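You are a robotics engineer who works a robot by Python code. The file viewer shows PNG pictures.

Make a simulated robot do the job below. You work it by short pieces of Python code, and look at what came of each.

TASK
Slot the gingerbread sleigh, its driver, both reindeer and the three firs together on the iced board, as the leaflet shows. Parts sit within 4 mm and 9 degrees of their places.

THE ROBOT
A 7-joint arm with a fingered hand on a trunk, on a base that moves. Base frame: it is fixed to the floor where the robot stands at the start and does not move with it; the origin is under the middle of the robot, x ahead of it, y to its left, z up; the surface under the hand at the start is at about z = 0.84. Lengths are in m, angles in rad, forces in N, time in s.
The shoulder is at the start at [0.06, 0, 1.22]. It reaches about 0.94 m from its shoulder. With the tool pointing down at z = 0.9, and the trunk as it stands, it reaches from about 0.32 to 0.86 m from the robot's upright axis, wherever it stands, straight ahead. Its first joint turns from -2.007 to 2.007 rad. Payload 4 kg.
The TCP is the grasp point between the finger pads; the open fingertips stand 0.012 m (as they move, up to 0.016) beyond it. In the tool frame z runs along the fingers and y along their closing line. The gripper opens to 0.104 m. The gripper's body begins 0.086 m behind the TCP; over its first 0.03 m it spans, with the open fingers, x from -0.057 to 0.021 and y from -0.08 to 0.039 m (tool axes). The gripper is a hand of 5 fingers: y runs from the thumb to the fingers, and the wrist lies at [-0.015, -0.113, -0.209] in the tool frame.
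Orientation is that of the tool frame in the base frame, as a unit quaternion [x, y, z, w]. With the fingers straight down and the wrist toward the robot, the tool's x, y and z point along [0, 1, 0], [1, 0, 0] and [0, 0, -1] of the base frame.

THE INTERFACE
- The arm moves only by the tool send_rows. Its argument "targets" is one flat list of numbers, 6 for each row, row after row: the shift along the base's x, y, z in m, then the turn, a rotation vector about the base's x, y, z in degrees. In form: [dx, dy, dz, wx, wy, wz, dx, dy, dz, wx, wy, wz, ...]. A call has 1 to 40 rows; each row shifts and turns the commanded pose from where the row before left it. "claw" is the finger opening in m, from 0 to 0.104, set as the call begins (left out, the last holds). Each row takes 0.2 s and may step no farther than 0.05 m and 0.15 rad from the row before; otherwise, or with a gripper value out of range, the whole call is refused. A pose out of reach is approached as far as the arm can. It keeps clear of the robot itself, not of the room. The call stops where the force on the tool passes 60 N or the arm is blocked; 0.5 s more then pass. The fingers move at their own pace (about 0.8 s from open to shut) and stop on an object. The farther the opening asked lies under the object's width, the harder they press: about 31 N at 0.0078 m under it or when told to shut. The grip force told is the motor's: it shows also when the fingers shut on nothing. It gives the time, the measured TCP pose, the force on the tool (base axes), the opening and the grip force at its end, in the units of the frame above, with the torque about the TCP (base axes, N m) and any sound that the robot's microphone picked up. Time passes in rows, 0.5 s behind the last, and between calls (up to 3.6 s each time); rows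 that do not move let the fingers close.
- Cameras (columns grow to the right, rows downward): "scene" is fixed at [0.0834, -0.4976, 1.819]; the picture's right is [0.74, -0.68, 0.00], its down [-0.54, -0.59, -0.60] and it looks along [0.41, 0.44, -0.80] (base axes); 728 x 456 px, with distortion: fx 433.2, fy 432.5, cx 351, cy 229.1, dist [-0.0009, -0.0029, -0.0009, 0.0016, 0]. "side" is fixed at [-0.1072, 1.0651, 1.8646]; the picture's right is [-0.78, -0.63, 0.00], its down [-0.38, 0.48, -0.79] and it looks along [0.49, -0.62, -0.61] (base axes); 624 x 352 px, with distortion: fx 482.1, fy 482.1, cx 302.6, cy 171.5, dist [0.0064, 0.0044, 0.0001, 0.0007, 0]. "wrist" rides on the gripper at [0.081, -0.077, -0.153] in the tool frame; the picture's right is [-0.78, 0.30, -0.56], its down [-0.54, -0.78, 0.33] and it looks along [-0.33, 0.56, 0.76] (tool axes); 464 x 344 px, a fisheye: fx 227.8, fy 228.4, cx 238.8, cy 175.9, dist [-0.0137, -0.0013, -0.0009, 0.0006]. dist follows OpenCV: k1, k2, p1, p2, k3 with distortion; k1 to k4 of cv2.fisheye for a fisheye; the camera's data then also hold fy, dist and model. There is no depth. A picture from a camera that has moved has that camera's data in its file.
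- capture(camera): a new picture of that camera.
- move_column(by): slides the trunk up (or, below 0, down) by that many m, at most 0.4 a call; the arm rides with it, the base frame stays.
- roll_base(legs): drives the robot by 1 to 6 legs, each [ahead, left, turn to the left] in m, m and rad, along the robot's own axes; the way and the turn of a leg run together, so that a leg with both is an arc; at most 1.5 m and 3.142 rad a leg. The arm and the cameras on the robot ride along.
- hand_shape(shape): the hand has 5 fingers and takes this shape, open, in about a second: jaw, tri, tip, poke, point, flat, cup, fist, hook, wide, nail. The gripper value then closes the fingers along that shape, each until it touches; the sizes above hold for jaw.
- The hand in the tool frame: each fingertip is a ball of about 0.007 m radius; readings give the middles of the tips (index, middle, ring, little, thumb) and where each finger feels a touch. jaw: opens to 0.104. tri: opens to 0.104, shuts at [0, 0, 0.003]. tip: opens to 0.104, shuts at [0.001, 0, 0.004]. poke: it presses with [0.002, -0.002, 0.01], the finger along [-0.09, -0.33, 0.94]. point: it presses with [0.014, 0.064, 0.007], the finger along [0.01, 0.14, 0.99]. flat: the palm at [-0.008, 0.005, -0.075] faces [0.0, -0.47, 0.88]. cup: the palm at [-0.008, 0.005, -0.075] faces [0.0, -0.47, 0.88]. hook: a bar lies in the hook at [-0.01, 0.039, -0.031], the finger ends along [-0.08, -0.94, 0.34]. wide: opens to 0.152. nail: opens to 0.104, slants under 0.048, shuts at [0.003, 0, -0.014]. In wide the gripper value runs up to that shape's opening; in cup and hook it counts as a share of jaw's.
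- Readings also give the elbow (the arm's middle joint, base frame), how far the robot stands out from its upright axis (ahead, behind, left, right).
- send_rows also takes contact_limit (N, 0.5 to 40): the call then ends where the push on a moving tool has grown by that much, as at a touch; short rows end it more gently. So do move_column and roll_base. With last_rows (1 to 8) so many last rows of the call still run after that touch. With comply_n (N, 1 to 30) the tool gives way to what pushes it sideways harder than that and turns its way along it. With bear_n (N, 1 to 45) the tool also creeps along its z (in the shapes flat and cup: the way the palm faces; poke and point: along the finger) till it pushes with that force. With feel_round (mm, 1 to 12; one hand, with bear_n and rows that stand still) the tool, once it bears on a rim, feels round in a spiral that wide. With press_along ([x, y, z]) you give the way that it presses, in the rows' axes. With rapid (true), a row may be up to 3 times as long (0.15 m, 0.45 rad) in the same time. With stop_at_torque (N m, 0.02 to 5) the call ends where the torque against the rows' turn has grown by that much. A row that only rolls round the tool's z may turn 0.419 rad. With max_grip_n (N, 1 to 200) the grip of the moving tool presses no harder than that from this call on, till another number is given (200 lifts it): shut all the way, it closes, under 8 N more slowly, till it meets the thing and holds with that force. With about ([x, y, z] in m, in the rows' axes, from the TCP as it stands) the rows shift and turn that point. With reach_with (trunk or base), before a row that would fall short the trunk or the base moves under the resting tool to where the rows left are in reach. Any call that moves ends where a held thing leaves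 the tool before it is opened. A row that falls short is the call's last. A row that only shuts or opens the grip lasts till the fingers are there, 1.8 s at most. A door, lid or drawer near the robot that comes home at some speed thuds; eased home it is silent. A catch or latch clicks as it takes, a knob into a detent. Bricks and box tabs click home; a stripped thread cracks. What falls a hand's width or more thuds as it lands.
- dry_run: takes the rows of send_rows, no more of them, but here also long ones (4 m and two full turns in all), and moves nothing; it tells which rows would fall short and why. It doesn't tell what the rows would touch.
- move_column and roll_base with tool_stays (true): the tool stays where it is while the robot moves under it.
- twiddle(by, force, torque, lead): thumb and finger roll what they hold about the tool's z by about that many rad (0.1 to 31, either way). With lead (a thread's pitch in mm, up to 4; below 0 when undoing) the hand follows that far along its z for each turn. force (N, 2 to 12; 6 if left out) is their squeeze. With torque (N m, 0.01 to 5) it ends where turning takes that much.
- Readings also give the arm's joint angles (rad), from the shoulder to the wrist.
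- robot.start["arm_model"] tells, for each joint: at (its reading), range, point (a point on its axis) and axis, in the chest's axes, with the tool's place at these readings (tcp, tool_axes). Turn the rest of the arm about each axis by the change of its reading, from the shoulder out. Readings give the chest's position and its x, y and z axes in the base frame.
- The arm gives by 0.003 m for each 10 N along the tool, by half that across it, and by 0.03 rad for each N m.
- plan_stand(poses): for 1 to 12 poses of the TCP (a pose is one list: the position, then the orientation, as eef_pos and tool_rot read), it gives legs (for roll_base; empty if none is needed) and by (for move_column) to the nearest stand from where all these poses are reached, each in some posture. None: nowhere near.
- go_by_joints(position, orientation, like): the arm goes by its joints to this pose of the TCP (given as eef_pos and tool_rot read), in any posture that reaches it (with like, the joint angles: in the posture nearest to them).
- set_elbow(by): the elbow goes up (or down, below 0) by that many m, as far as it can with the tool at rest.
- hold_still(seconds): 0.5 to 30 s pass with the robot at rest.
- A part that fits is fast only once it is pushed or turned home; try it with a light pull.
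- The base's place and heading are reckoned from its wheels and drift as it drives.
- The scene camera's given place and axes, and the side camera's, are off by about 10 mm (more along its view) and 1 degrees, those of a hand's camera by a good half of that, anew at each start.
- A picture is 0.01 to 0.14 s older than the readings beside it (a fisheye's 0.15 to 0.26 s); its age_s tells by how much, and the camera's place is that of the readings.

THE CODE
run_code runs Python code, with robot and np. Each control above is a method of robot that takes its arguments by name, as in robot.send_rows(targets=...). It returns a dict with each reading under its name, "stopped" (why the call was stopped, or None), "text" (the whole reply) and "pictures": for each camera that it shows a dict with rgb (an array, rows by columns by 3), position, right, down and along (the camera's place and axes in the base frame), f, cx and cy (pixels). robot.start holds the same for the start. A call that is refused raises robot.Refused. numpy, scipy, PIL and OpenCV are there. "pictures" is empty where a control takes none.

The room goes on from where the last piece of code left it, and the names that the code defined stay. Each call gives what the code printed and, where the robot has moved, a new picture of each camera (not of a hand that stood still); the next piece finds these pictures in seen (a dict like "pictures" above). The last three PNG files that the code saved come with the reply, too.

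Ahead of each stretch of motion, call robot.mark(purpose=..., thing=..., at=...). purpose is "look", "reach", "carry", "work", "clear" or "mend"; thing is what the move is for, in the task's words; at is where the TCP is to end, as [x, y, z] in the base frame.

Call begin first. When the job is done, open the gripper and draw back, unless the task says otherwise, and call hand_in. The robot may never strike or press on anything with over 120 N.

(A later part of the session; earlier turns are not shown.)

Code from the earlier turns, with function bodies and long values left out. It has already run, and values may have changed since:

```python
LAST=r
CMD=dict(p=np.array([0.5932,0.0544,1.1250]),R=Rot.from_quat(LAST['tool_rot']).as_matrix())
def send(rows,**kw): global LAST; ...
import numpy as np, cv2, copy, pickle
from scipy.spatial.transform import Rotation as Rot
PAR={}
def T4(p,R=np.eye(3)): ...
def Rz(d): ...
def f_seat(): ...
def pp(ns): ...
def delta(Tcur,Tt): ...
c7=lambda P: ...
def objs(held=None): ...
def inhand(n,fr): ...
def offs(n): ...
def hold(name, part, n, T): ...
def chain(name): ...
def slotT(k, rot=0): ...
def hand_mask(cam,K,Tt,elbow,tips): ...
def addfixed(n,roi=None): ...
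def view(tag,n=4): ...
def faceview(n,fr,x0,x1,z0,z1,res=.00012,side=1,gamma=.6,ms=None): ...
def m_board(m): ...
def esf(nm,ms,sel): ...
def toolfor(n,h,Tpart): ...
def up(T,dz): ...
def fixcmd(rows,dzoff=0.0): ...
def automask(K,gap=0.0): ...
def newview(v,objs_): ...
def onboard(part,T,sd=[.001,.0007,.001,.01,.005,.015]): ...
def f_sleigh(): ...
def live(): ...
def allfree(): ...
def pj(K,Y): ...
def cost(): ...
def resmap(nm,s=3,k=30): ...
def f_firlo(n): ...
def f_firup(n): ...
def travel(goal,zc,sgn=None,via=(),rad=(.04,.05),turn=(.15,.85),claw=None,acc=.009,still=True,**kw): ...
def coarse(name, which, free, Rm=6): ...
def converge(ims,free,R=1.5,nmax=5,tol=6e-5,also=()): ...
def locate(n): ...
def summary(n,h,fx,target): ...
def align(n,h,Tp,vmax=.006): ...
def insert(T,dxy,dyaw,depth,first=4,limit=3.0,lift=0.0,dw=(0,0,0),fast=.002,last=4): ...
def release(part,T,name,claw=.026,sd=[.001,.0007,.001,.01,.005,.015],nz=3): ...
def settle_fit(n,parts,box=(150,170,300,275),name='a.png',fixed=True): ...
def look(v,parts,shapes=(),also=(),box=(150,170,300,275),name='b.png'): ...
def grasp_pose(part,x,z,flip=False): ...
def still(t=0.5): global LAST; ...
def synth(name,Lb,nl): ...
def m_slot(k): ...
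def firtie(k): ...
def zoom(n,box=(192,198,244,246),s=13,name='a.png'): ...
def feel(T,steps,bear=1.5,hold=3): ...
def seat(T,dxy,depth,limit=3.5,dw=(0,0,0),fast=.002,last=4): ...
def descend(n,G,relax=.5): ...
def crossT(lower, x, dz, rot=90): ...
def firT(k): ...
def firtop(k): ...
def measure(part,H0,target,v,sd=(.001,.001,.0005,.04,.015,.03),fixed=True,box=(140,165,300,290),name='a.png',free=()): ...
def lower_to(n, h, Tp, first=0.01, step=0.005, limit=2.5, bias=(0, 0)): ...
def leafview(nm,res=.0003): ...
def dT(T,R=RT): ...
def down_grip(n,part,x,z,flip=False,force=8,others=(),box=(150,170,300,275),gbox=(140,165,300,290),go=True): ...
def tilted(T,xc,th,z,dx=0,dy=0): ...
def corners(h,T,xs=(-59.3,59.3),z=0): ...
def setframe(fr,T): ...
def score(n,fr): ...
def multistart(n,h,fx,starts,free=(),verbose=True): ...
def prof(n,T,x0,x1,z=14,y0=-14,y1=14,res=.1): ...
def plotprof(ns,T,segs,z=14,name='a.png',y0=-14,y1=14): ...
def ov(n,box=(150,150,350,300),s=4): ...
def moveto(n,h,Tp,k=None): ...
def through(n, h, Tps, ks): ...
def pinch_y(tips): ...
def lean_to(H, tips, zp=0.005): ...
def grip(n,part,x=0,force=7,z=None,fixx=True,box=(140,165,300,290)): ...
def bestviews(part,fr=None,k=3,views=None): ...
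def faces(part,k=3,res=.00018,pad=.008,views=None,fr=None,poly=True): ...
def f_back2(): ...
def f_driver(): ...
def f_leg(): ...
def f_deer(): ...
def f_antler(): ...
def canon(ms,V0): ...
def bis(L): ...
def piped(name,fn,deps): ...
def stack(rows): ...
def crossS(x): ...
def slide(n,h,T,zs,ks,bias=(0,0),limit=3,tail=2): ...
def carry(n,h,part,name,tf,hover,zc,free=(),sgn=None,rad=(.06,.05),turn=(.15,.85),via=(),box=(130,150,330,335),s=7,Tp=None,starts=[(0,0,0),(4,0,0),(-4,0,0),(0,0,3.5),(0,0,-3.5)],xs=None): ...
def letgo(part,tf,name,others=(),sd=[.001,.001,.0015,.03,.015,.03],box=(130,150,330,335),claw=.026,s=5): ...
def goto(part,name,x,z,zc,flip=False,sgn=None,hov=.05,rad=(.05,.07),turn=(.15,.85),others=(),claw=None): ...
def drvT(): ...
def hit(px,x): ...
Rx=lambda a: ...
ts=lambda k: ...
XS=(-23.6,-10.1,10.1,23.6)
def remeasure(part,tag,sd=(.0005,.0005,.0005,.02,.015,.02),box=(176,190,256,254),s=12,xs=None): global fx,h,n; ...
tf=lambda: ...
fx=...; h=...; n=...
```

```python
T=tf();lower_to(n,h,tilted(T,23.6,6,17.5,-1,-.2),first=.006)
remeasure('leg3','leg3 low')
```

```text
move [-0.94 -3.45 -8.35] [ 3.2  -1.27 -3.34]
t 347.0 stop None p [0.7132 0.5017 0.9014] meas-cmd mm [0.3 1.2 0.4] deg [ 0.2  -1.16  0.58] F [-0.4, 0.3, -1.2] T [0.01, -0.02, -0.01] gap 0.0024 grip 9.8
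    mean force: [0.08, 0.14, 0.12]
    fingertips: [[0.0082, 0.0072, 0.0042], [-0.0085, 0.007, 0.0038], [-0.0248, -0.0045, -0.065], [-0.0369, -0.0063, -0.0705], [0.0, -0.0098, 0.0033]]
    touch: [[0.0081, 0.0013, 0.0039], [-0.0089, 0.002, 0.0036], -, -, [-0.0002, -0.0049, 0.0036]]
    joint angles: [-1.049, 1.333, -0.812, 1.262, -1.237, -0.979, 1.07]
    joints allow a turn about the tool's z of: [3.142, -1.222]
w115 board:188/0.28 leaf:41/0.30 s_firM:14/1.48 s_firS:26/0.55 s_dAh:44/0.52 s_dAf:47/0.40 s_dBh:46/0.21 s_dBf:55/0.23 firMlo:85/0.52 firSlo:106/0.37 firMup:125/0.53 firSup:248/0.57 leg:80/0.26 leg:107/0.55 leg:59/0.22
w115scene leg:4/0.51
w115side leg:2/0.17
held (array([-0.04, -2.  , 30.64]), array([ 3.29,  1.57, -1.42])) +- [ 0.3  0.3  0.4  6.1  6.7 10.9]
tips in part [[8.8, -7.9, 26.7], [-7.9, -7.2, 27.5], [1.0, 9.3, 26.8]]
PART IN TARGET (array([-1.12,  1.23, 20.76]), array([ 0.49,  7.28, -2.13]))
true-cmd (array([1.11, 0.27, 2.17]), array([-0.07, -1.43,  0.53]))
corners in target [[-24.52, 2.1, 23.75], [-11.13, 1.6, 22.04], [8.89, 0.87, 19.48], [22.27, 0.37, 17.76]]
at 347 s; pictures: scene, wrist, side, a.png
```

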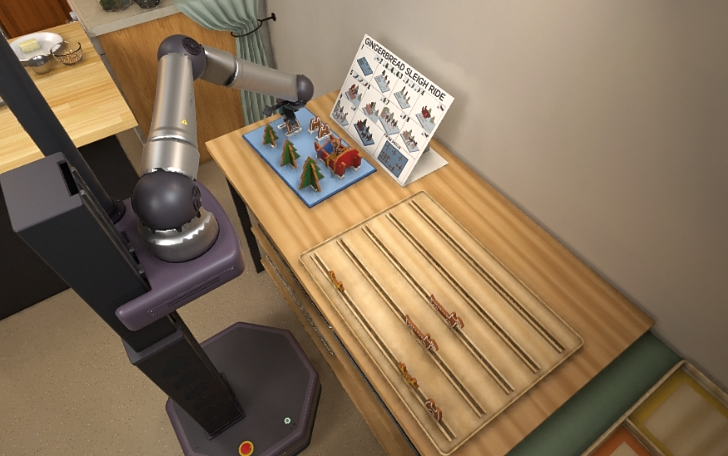

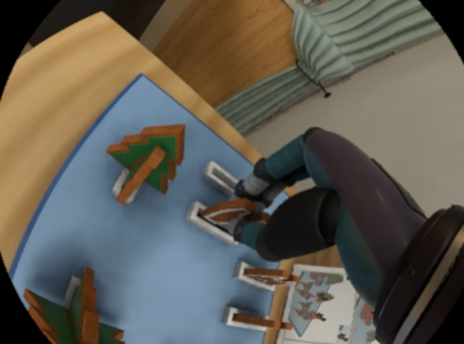

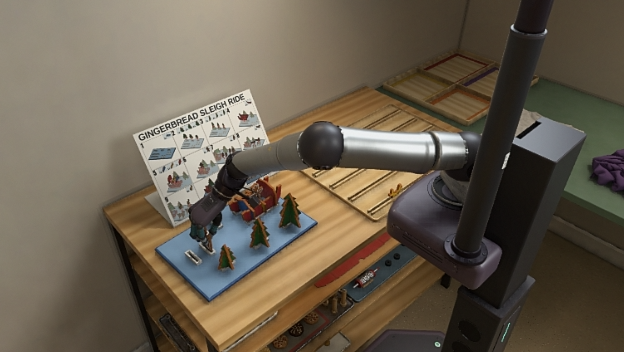

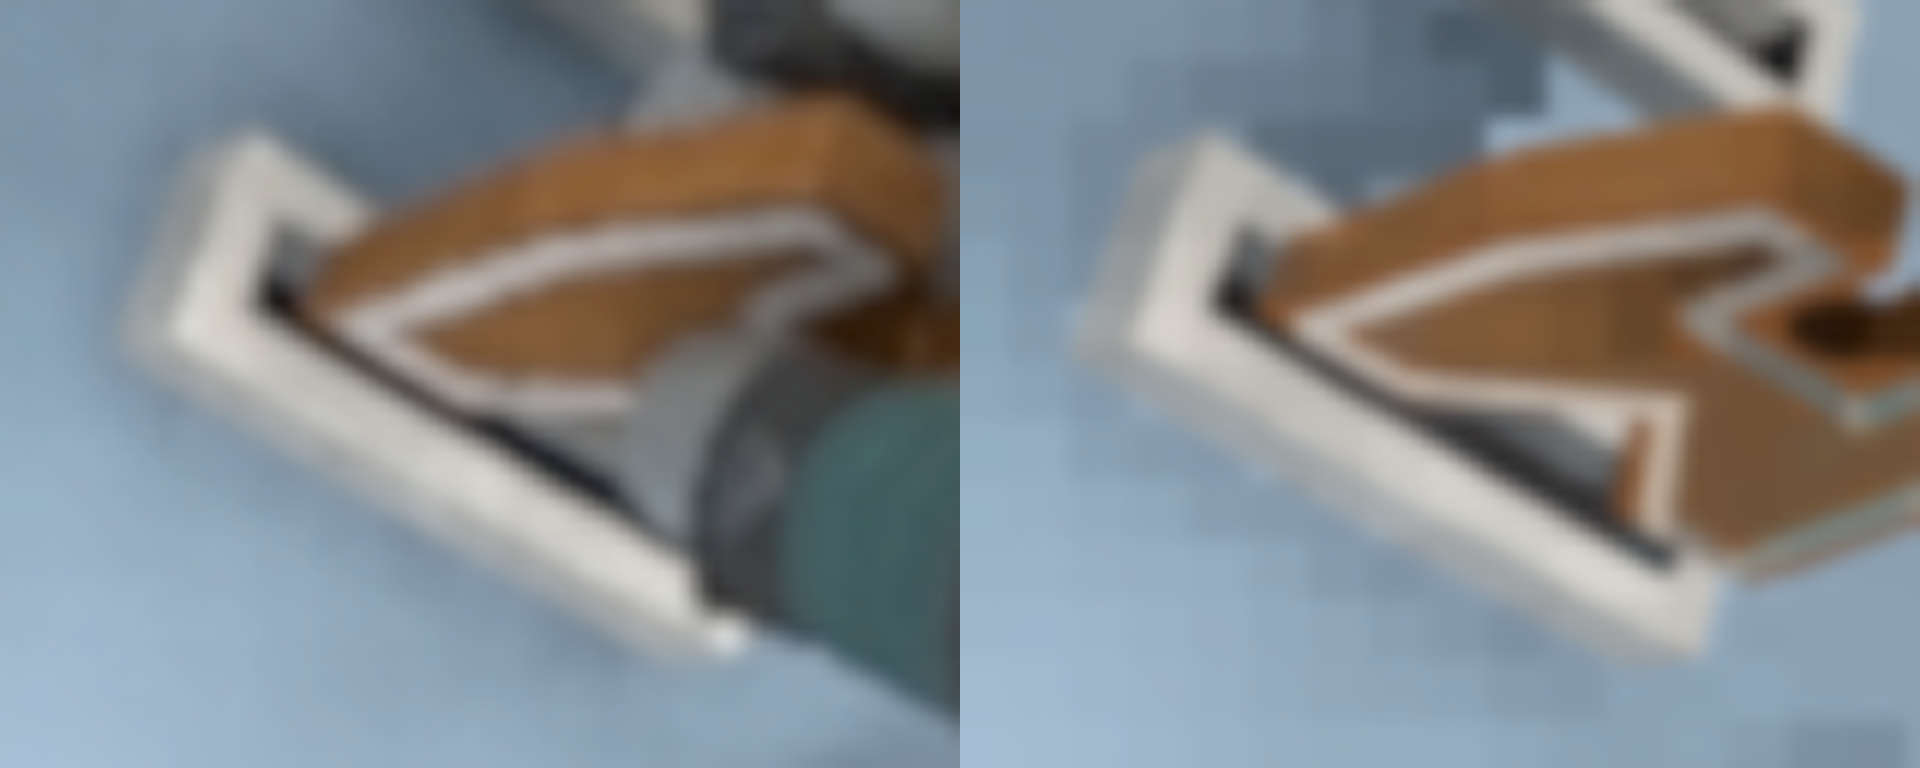

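```python
key=chain(h)[-1];PAR[key]['sd'][3:]=[.05,.04,.08]
multistart(n,h,fx,[(0,0,0),(0,0,2),(0,0,-2)]);summary(n,h,fx,tf());corners(h,tf(),XS);zoom(n,(176,190,256,254),12)
```

```text
(0, 0, 0) 53.0 (array([-0.27, -2.02, 30.38]), array([ 3.14,  1.03, -1.18]))
(0, 0, 2) 51.5 (array([-0.29, -2.31, 30.47]), array([ 3.25,  1.32, -0.09]))
(0, 0, -2) 52.6 (array([-0.29, -2.02, 30.37]), array([ 3.14,  1.03, -1.17]))
w115 board:188/0.27 leaf:41/0.30 s_firM:14/1.49 s_firS:26/0.58 s_dAh:44/0.53 s_dAf:47/0.41 s_dBh:45/0.21 s_dBf:55/0.20 firMlo:87/0.52 firSlo:105/0.33 firMup:124/0.49 firSup:247/0.55 leg:83/0.28 leg:105/0.55 leg:61/0.23
w115scene leg:5/0.20
w115side leg:3/0.08
held (array([-0.35, -1.99, 30.45]), array([ 3.12,  0.99, -1.04])) +- [ 0.2  0.4  0.4  6.9  7.1 14.4]
tips in part [[8.8, -7.9, 26.6], [-7.8, -7.4, 27.2], [1.0, 9.3, 26.7]]
PART IN TARGET (array([-1.39,  1.26, 21.  ]), array([ 0.31,  7.84, -2.51]))
true-cmd (array([1.11, 0.27, 2.17]), array([-0.08, -1.42,  0.53]))
corners in target [[-24.75, 2.28, 24.22], [-11.39, 1.69, 22.38], [8.6, 0.82, 19.62], [21.96, 0.24, 17.77]]
at 347 s; pictures: a.png
```

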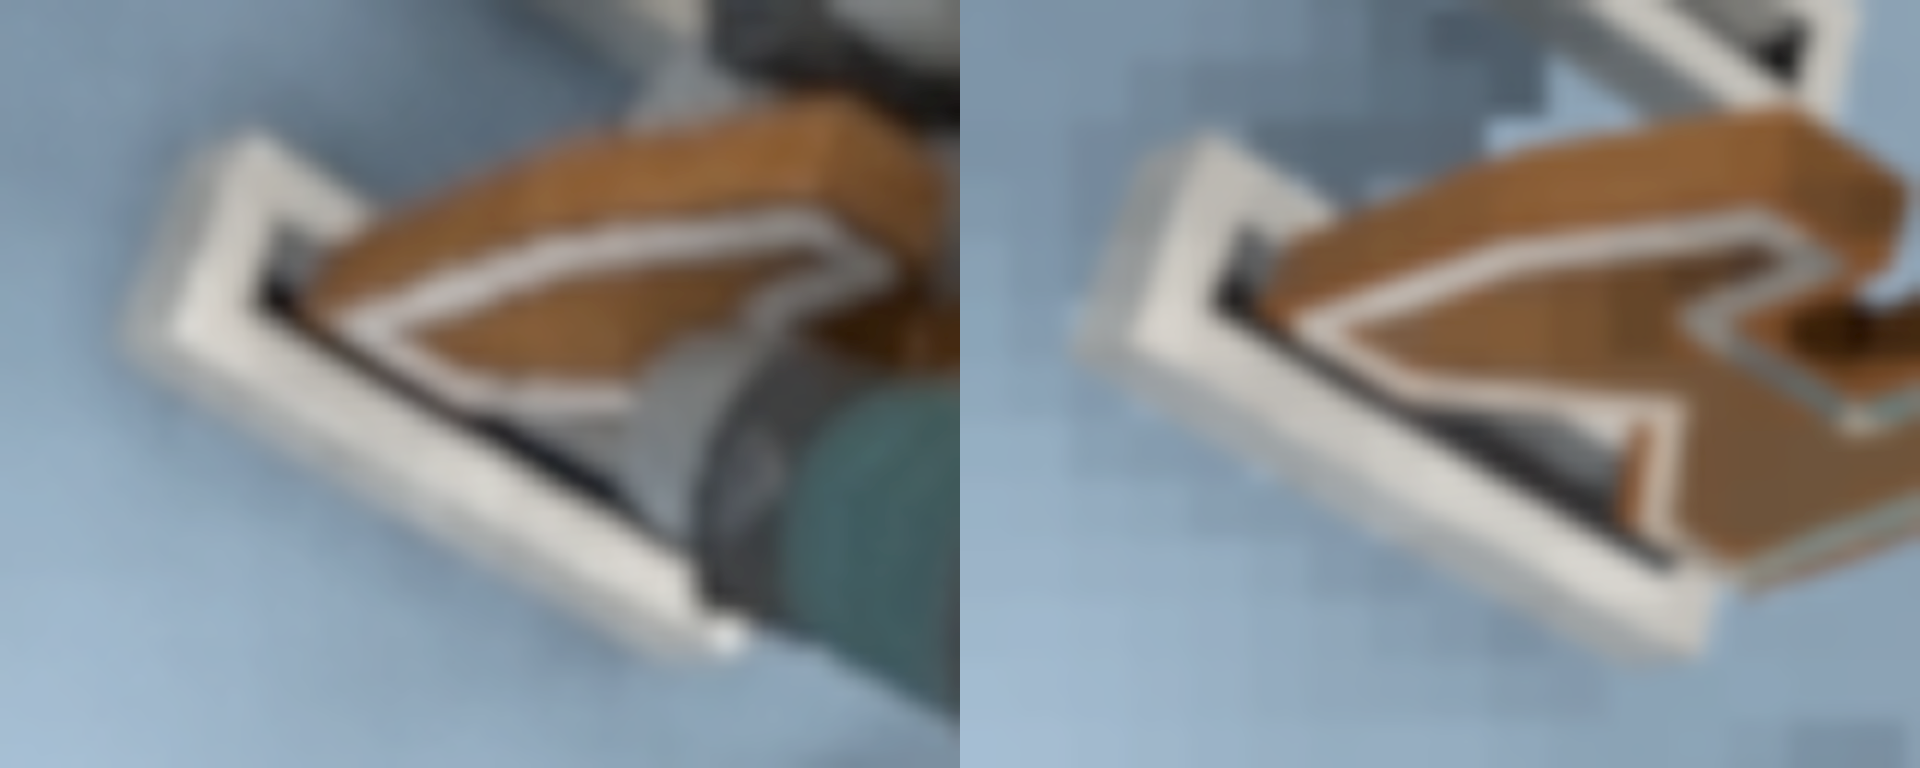

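```python
T=tf();rows=through(n,h,[tilted(T,23.6,7.5,16.5,-1.2,-.15),tilted(T,23.6,7.5,11,-1.2,-.15)],[2,3])+[np.zeros(6)]*2
r=send(rows,contact_limit=1.8)
if r['stopped']: fixcmd(rows,0)
remeasure('leg3','leg3 dip',sd=(.0006,.0006,.0005,.03,.025,.04))
```

```text
leg [-0.14  1.13 -1.38] [0.18 0.33 2.52]
  leg [-0.   0.  -5.5] [0. 0. 0.]
t 348.7 stop None p [0.7135 0.5013 0.8954] meas-cmd mm [ 0.8 -0.4  1.3] deg [ 0.59 -1.46  0.51] F [-0.3, -0.3, -0.2] T [0.03, 0.02, -0.01] gap 0.0024 grip 9.5
    mean force: [0.03, 0.59, -0.36]
    fingertips: [[0.0082, 0.0072, 0.0042], [-0.0085, 0.007, 0.0038], [-0.0248, -0.0045, -0.065], [-0.0369, -0.0063, -0.0705], [0.0, -0.0098, 0.0033]]
    touch: [[0.0094, 0.0029, 0.0036], [-0.0088, 0.0019, 0.0045], -, -, [0.0009, -0.0042, 0.0033]]
    joint angles: [-1.025, 1.351, -0.799, 1.234, -1.241, -1.009, 1.035]
    joints allow a turn about the tool's z of: [3.142, -1.222]
w116 board:187/0.28 leaf:37/0.22 s_firM:14/1.18 s_firS:29/0.47 s_dAh:42/0.52 s_dAf:48/0.26 s_dBh:29/0.24 s_dBf:46/0.38 firMlo:80/0.38 firSlo:108/0.43 firMup:97/0.56 firSup:250/0.72 leg:81/0.65 leg:111/0.41 leg:53/0.24
w116scene leg:7/0.54
w116side 
held (array([-0.3 , -1.88, 30.45]), array([ 2.43,  1.27, -0.08])) +- [ 0.4  0.5  0.5  8.8  9.  16.1]
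tips in part [[9.1, -8.0, 26.4], [-7.6, -7.7, 27.2], [0.9, 9.1, 26.8]]
PART IN TARGET (array([-1.51,  0.41, 13.98]), array([-1.18,  7.32, -1.  ]))
true-cmd (array([ 1.53, -0.66,  2.07]), array([ 0.39, -1.58,  0.46]))
corners in target [[-24.92, 0.85, 16.99], [-11.53, 0.6, 15.27], [8.5, 0.22, 12.7], [21.89, -0.03, 10.98]]
at 349 s; pictures: scene, wrist, side, a.png
```

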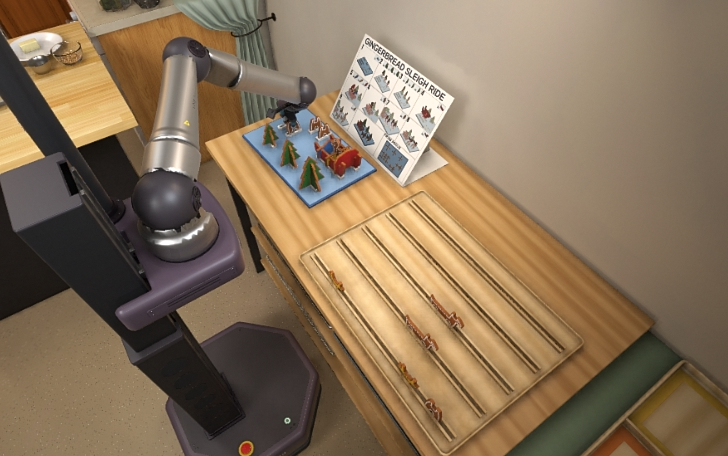

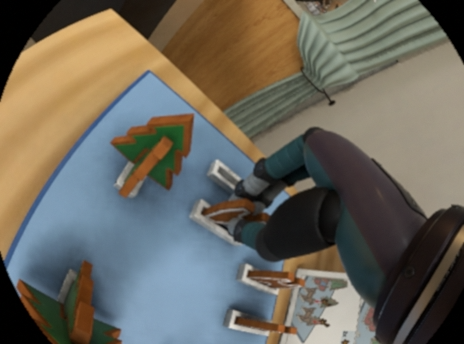

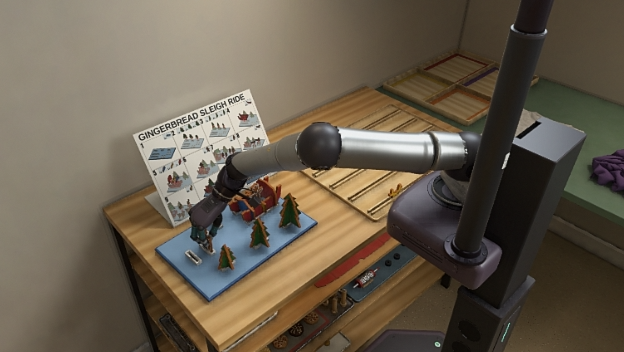

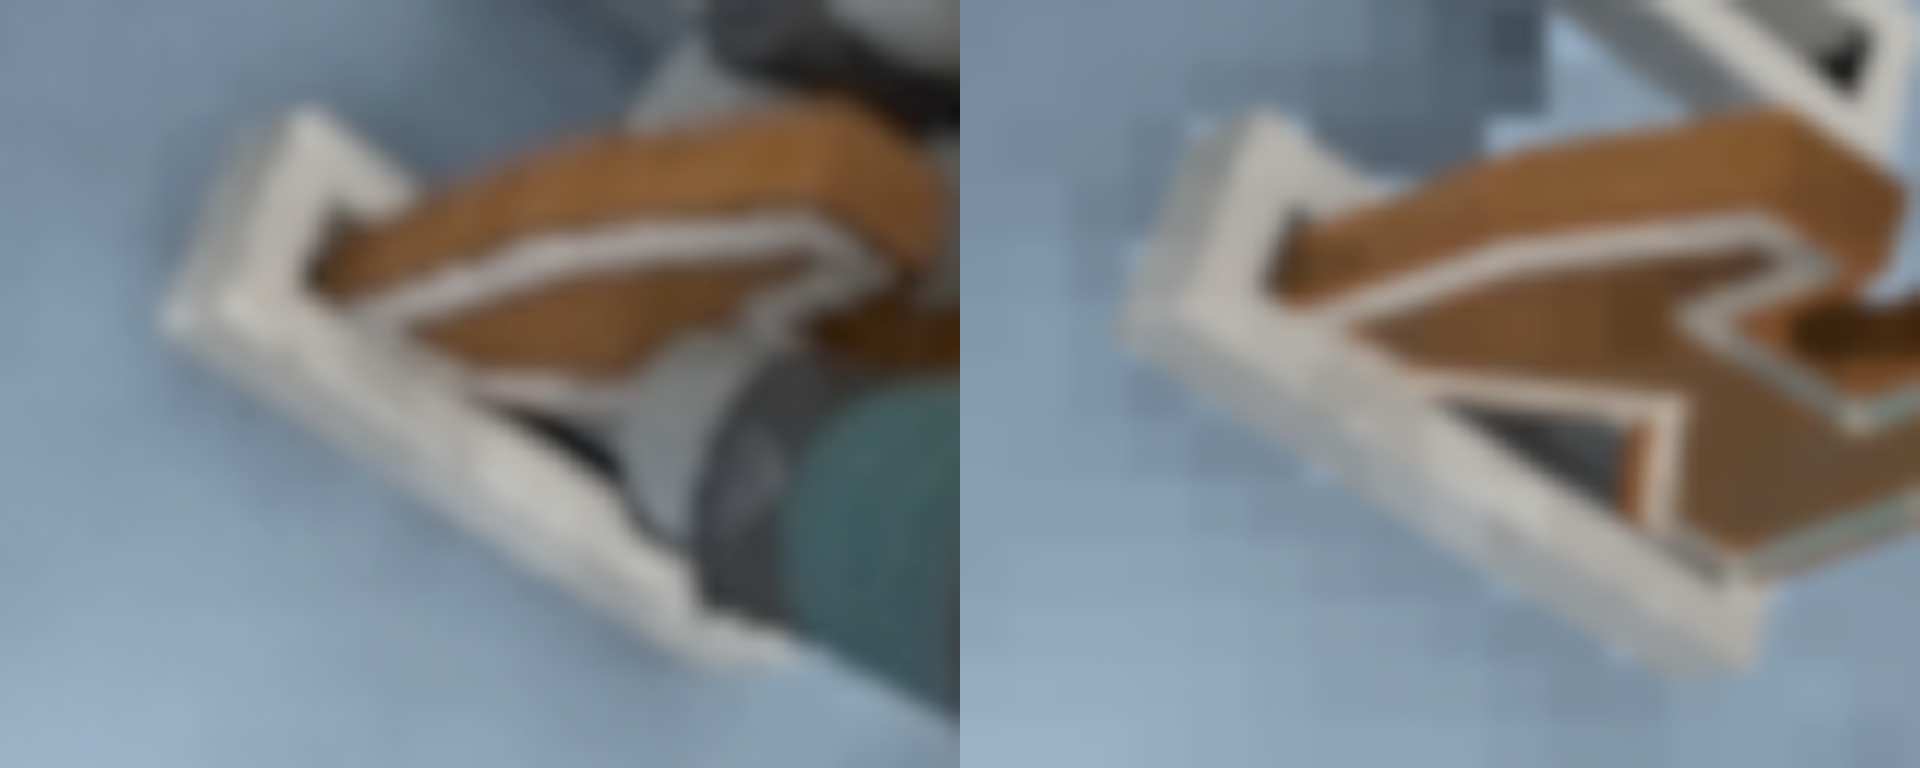

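```python
T=tf()
rows=through(n,h,[tilted(T,23.6,7.3,11,-.3,-.45)@Rx(-.4),tilted(T,23.6,3,9.5,-.1,-.45),tilted(T,23.6,0,3,0,-.4)],[1,3,3])+[np.zeros(6)]*2
r=send(rows,contact_limit=2.5)
if r['stopped']: fixcmd(rows,0)
remeasure('leg3','leg3 in',sd=(.0007,.0007,.0007,.03,.03,.03))
```

```text
leg [-1.28  1.34  0.01] [-0.84  0.09  0.97]
  leg [ 2.24  0.01 -2.99] [-0.01  4.32 -0.03]
  leg [ 1.51 -0.18 -7.64] [0.27 2.99 0.  ]
t 350.2 stop stopped in row 5: the force on the tool changed by as much as was asked; the commanded pose now lies on the row's line, as far along as the tool got p [0.7137 0.5025 0.8937] meas-cmd mm [ 1.   0.8 -0.4] deg [-0.76  2.17  1.44] F [-1.8, 1.0, 1.5] T [0.01, 0.01, 0.03] gap 0.003 grip 10.0
    fingertips: [[0.0084, 0.0063, 0.0036], [-0.0085, 0.007, 0.0038], [-0.0248, -0.0045, -0.065], [-0.0369, -0.0063, -0.0705], [-0.0006, -0.0098, 0.0033]]
    touch: [[0.0087, 0.0023, 0.0038], [-0.0088, 0.0018, 0.0035], -, -, [0.0002, -0.0049, 0.0025]]
    joint angles: [-0.998, 1.377, -0.812, 1.152, -1.323, -1.051, 1.145]
    joints allow a turn about the tool's z of: [2.967, -1.047]
    stopped in row 5: the force on the tool changed by as much as was asked; the commanded pose now lies on the row's line, as far along as the tool got
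w117 board:183/0.22 leaf:33/0.44 s_firM:28/0.90 s_firS:25/0.29 s_dAh:45/0.41 s_dAf:47/0.29 s_dBh:23/0.17 s_dBf:37/0.54 firMlo:94/0.39 firSlo:69/0.59 firMup:115/0.52 firSup:237/0.83 leg:72/0.47 leg:111/0.52 leg:47/0.27
w117scene leg:4/0.64
w117side leg:3/0.15
held (array([-0.81, -2.44, 30.57]), array([ 3.37, -0.28, -2.19])) +- [ 0.4  0.5  0.6 10.3 10.5 17.4]
tips in part [[8.8, -7.5, 27.5], [-8.2, -7.5, 27.2], [0.4, 8.9, 26.8]]
PART IN TARGET (array([-0.58,  0.1 , 11.19]), array([1.3 , 5.39, 2.2 ]))
true-cmd (array([ 0.6 , -0.42, -0.03]), array([ 0.03, -3.34,  0.6 ]))
corners in target [[-24.06, -0.83, 13.4], [-10.63, -0.3, 12.13], [9.47, 0.5, 10.25], [22.9, 1.03, 8.98]]
at 350 s; pictures: scene, wrist, side, a.png
```

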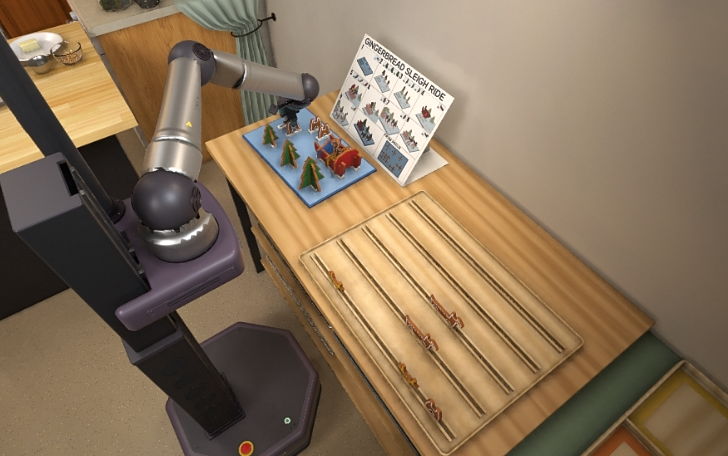

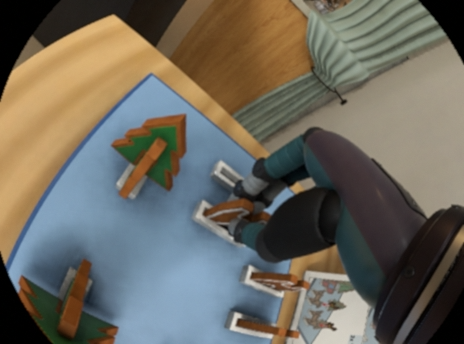

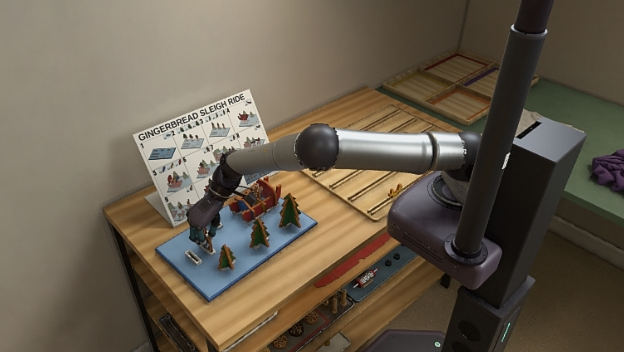

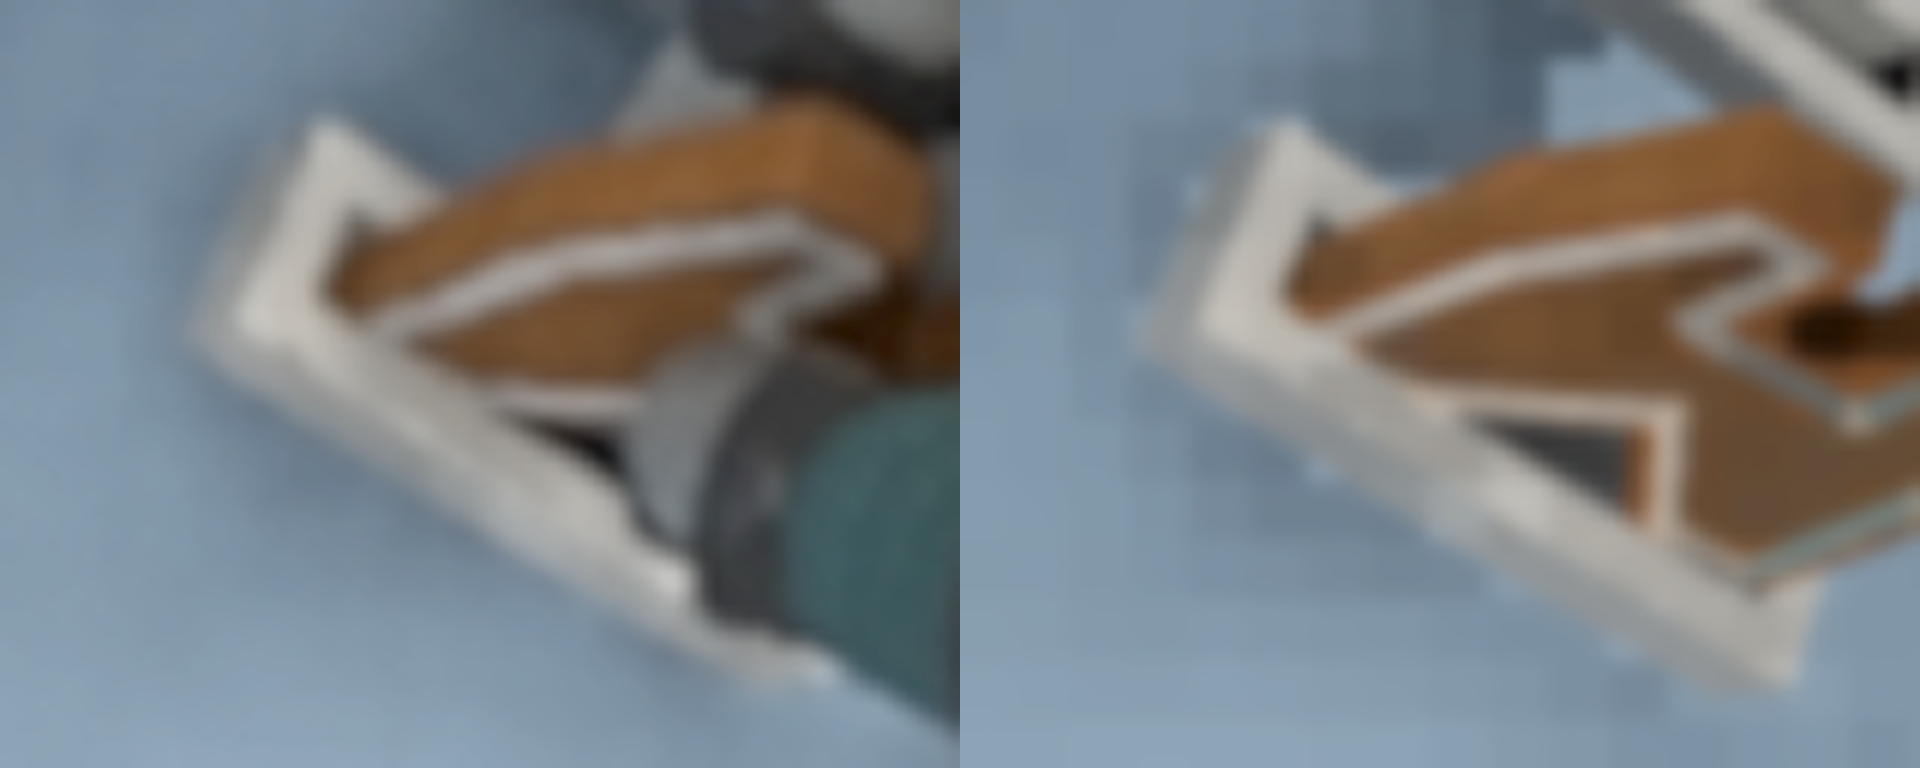

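```python
def resync():
    R=Rot.from_quat(LAST['tool_rot']).as_matrix();CMD['R']=Rot.from_rotvec(np.radians([0,0,-.5])).as_matrix()@R
resync()
T=tf();Rzz=lambda a:T4([.0236,0,0],Rz(a))@T4([-.0236,0,0])
rows=through(n,h,[tilted(T,23.6,6.5,9.5,.3,.15)@Rzz(.5)@Rx(.5),tilted(T,23.6,3,8.5,.3,.1)@Rzz(.4),tilted(T,23.6,0,3,0.1,0)@Rzz(.3)],[2,3,3])+[np.zeros(6)]*2
r=send(rows,contact_limit=2.5)
if r['stopped']: fixcmd(rows,0);resync()
remeasure('leg3','leg3 in',sd=(.0007,.0007,.0007,.03,.03,.03))
```

```text
leg [-1.6  -0.05  0.93] [ 0.77 -1.19 -1.68]
  leg [ 1.95 -0.43 -2.24] [ 0.82  3.44 -0.06]
  leg [ 1.83 -0.1  -6.66] [ 0.27  2.99 -0.1 ]
t 352.4 stop None p [0.716  0.5032 0.8863] meas-cmd mm [-0.4  0.8  0.6] deg [0.24 0.51 0.85] F [-0.7, 0.7, 2.7] T [0.03, -0.04, 0.0] gap 0.0027 grip 9.6
    mean force: [-0.18, 0.06, 1.93]
    fingertips: [[0.0084, 0.0063, 0.0036], [-0.0085, 0.007, 0.0038], [-0.0248, -0.0045, -0.065], [-0.0369, -0.0063, -0.0705], [0.0004, -0.0097, 0.0028]]
    touch: [[0.0095, 0.0013, 0.0037], [-0.0099, 0.0017, 0.0037], -, -, [0.0003, -0.0052, 0.0037]]
    joint angles: [-0.937, 1.414, -0.789, 1.065, -1.354, -1.108, 1.255]
    joints allow a turn about the tool's z of: [1.047, -0.873]
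w118 board:181/0.37 leaf:29/0.17 s_firM:15/0.87 s_firS:32/0.22 s_dAh:51/0.37 s_dAf:53/0.33 s_dBh:24/0.23 s_dBf:39/0.47 firMlo:80/0.82 firSlo:110/0.29 firMup:93/0.49 firSup:217/0.72 leg:70/0.65 leg:128/0.40 leg:48/0.19
w118scene 
w118side leg:1/1.16
held (array([-0.77, -2.48, 30.48]), array([ 3.55,  0.38, -2.57])) +- [ 0.5  0.5  0.6 10.3 10.7 15.8]
tips in part [[9.0, -7.5, 27.3], [-7.9, -7.5, 27.3], [1.7, 8.9, 27.2]]
PART IN TARGET (array([ 0.8 , -0.49,  4.3 ]), array([-0.08, -1.14,  1.03]))
true-cmd (array([ 0.22, -0.1 ,  1.19]), array([0.36, 0.34, 0.95]))
corners in target [[-22.8, -0.92, 3.83], [-9.3, -0.67, 4.1], [10.89, -0.31, 4.5], [24.39, -0.07, 4.77]]
at 352 s; pictures: scene, wrist, side, a.png
```

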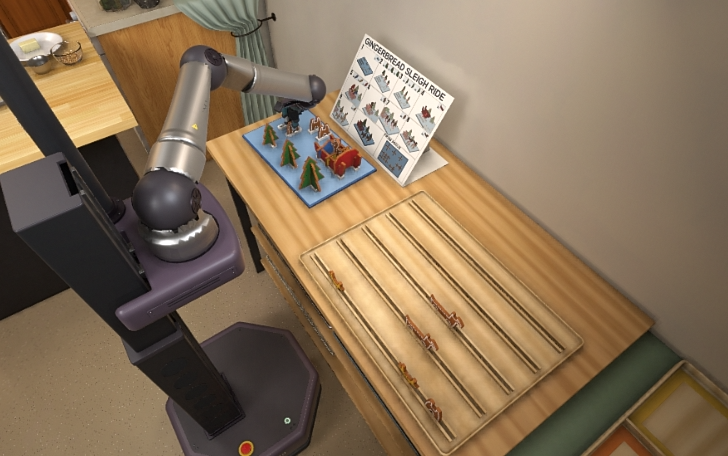

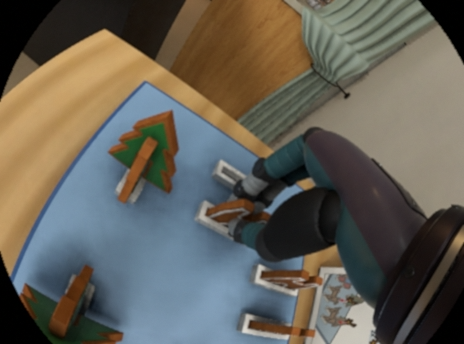

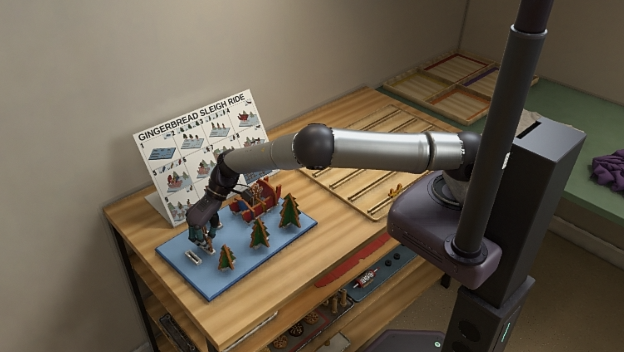

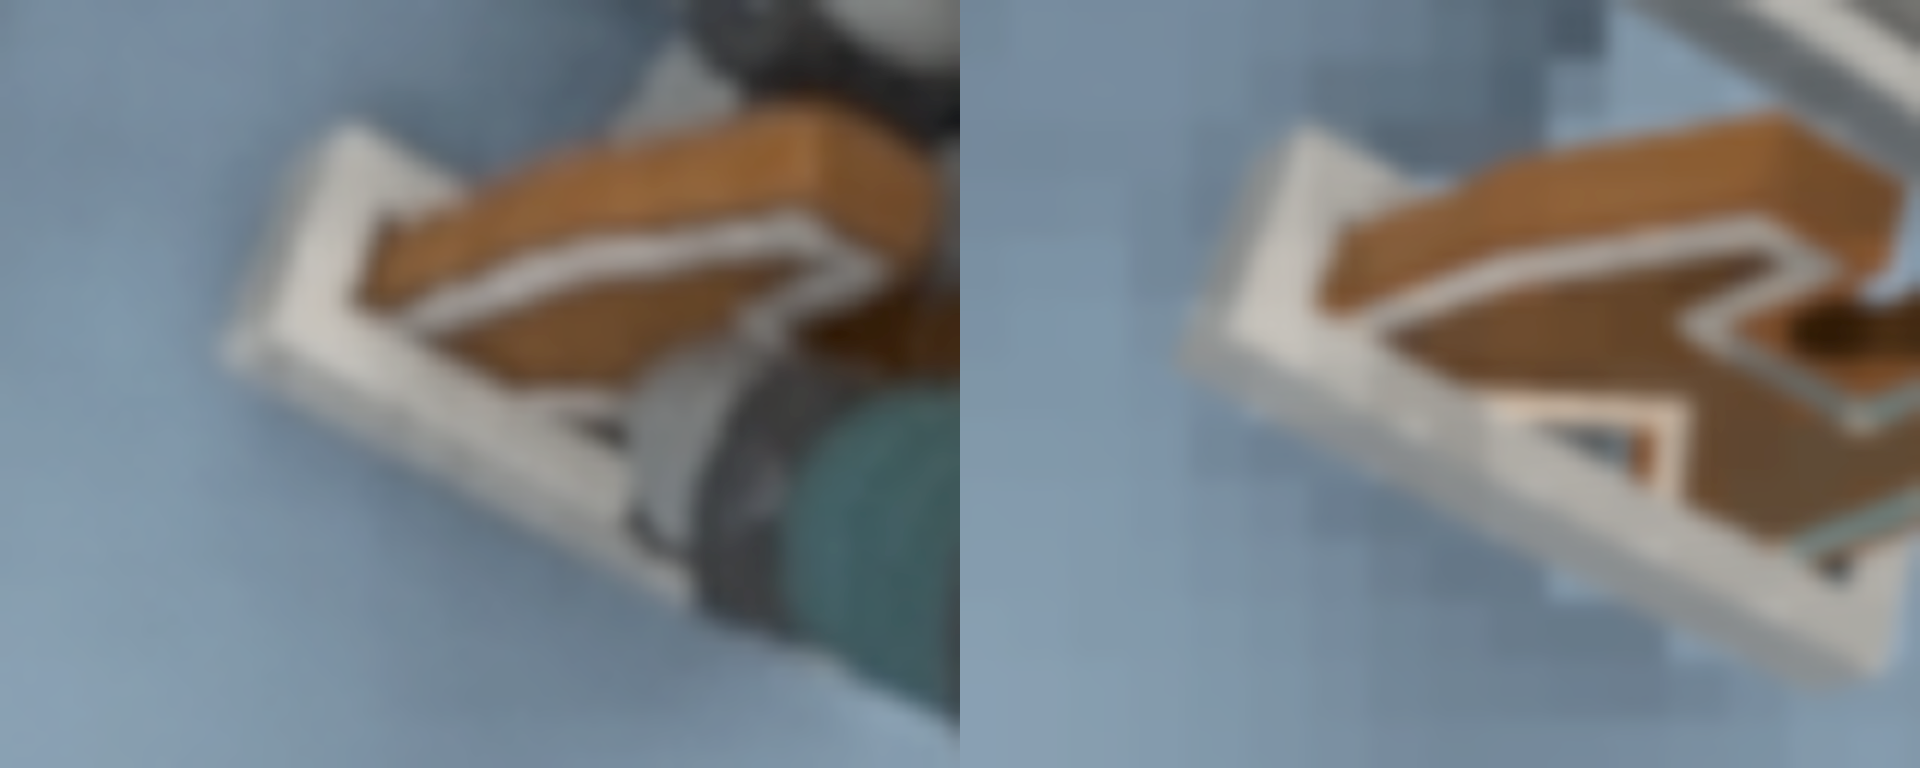

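```python
n,p,w=letgo('leg3',ts('dBh'),'third reindeer legs',claw=.02,box=(150,160,290,300),s=8)
```

```text
t 354.3 stop None p [0.7168 0.5018 0.8854] meas-cmd mm [ 0.4 -0.6 -0.3] deg [0.24 0.51 0.85] F [-1.2, -0.4, 0.8] T [0.0, 0.0, 0.0] gap 0.0209 grip 0.0
    mean force: [0.1, 0.1, 0.4]
    fingertips: [[0.0083, 0.0173, 0.0052], [-0.01, 0.0174, 0.0048], [-0.0245, -0.0071, -0.0559], [-0.0369, -0.0079, -0.062], [0.0002, -0.0182, 0.003]]
    joint angles: [-0.937, 1.415, -0.789, 1.065, -1.353, -1.107, 1.255]
    joints allow a turn about the tool's z of: [1.047, -0.873]
RELEASED leg3 [ 0.39 -0.21  1.06] [-0.44  0.05 -0.02] score 87.8
at 354 s; pictures: scene, wrist, side, a.png
```

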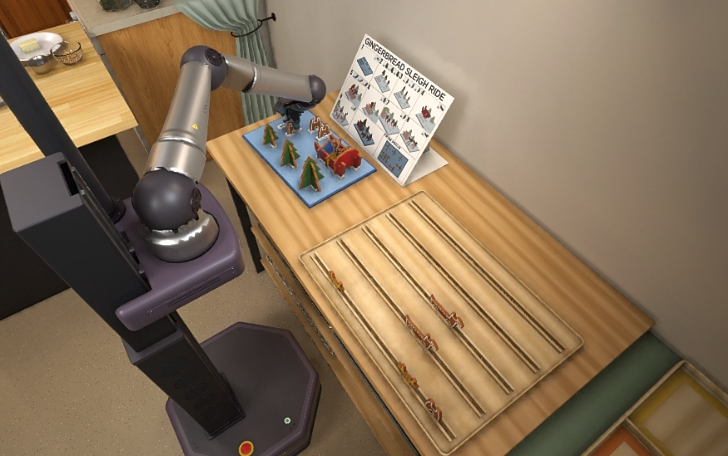

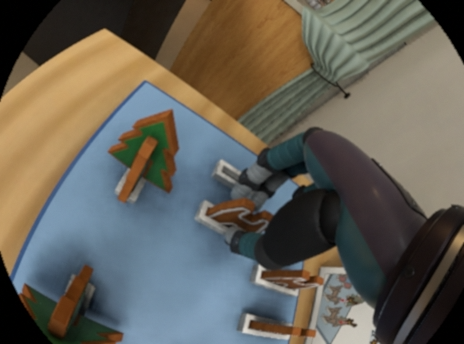

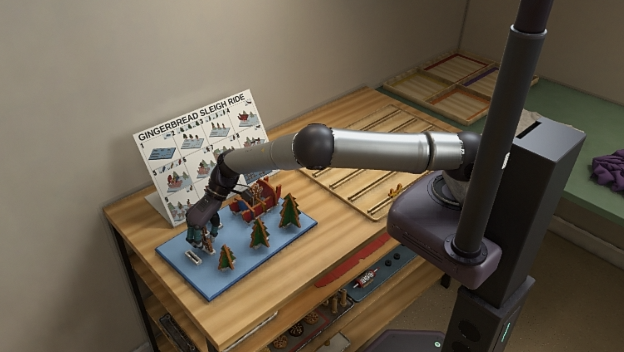

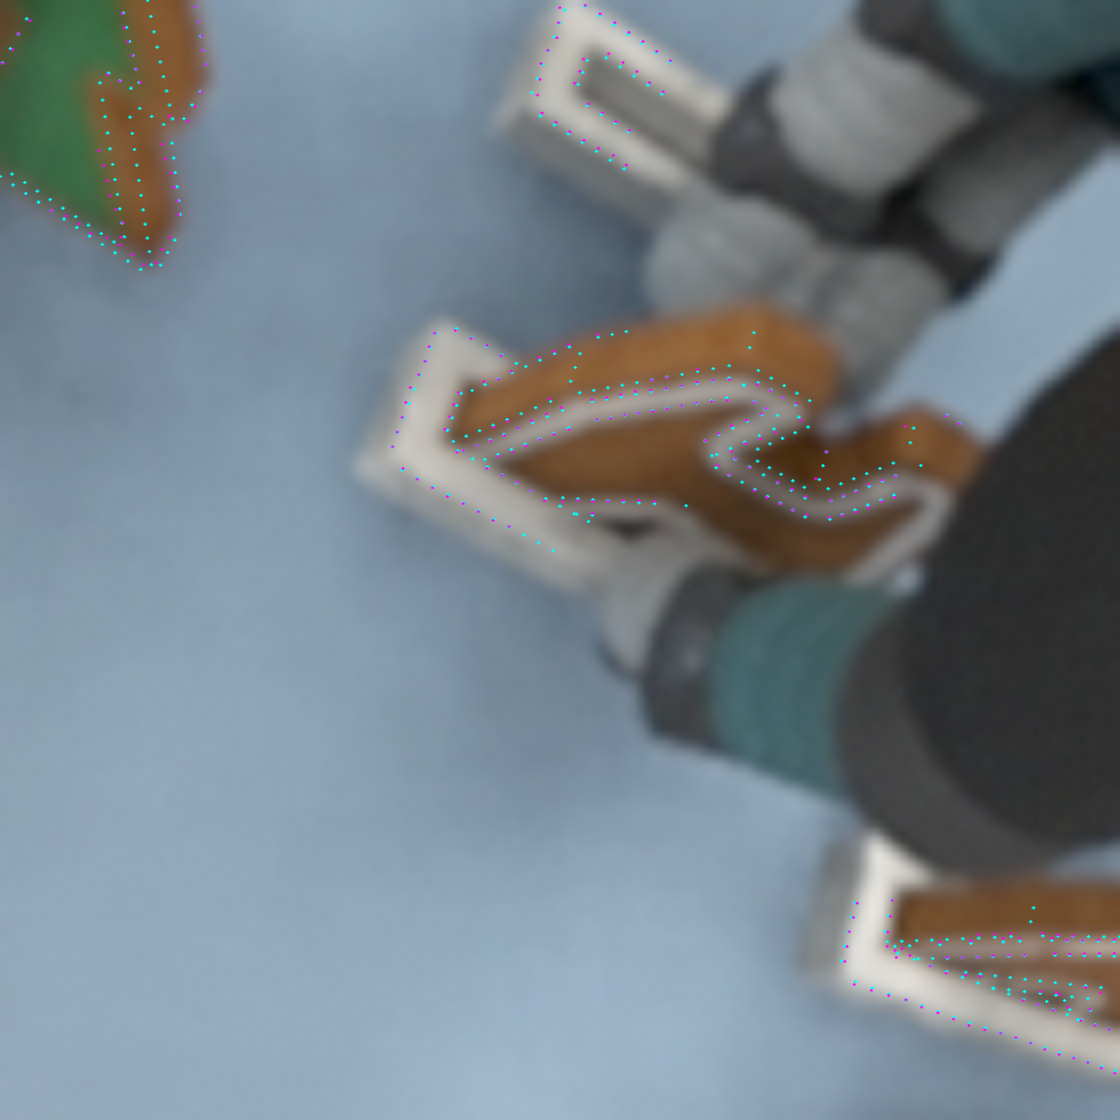

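```python
n=goto('leg4','fourth reindeer legs',0,.027,1.025,sgn=-1,rad=(.07,.07),others=('deerB','deerA','ant2'),claw=.024)
```

```text
rows 32
t 362.0 stop None p [ 0.3705 -0.411   0.93  ] meas-cmd mm [-1.4  1.3  0.9] deg [ 0.88 -0.15  0.72] F [-0.1, 0.3, 0.1] T [-0.02, 0.01, 0.03] gap 0.0243 grip 0.0
    mean force: [-0.14, -0.18, -0.19]
    fingertips: [[0.0077, 0.0197, 0.004], [-0.0079, 0.0194, 0.0043], [-0.0249, -0.0065, -0.055], [-0.0356, -0.0076, -0.0624], [-0.0014, -0.0207, 0.003]]
    joint angles: [0.73, 1.386, -1.061, 1.304, -1.304, -1.435, 1.058]
    joints allow a turn about the tool's z of: [1.571, -1.571]
w120 tray:1498/0.20 deer:216/0.22 deer:246/0.24 antler:144/0.22 leg:100/0.26
true-cmd (array([-1.27,  0.85,  1.2 ]), array([ 0.95, -0.34,  0.79]))
Tleg4 [-2.4 -0.4  0.  -0.8  0.  -0.6] +- [0.8 0.1 0.  3.4 0.  3.1]
TdeerB [-3.1 -0.1  0.  -1.3  0.   0.2] +- [0.7 0.1 0.  3.3 0.  1.6]
TdeerA [-3.2  0.1  0.   0.6  0.   1.2] +- [0.7 0.1 0.  4.  0.  2.2]
Tant2 [ 0.4 -0.2  0.  -3.2  0.   2.8] +- [0.7 0.1 0.  3.4 0.  2. ]
at 362 s; pictures: scene, wrist, side, b.png
```

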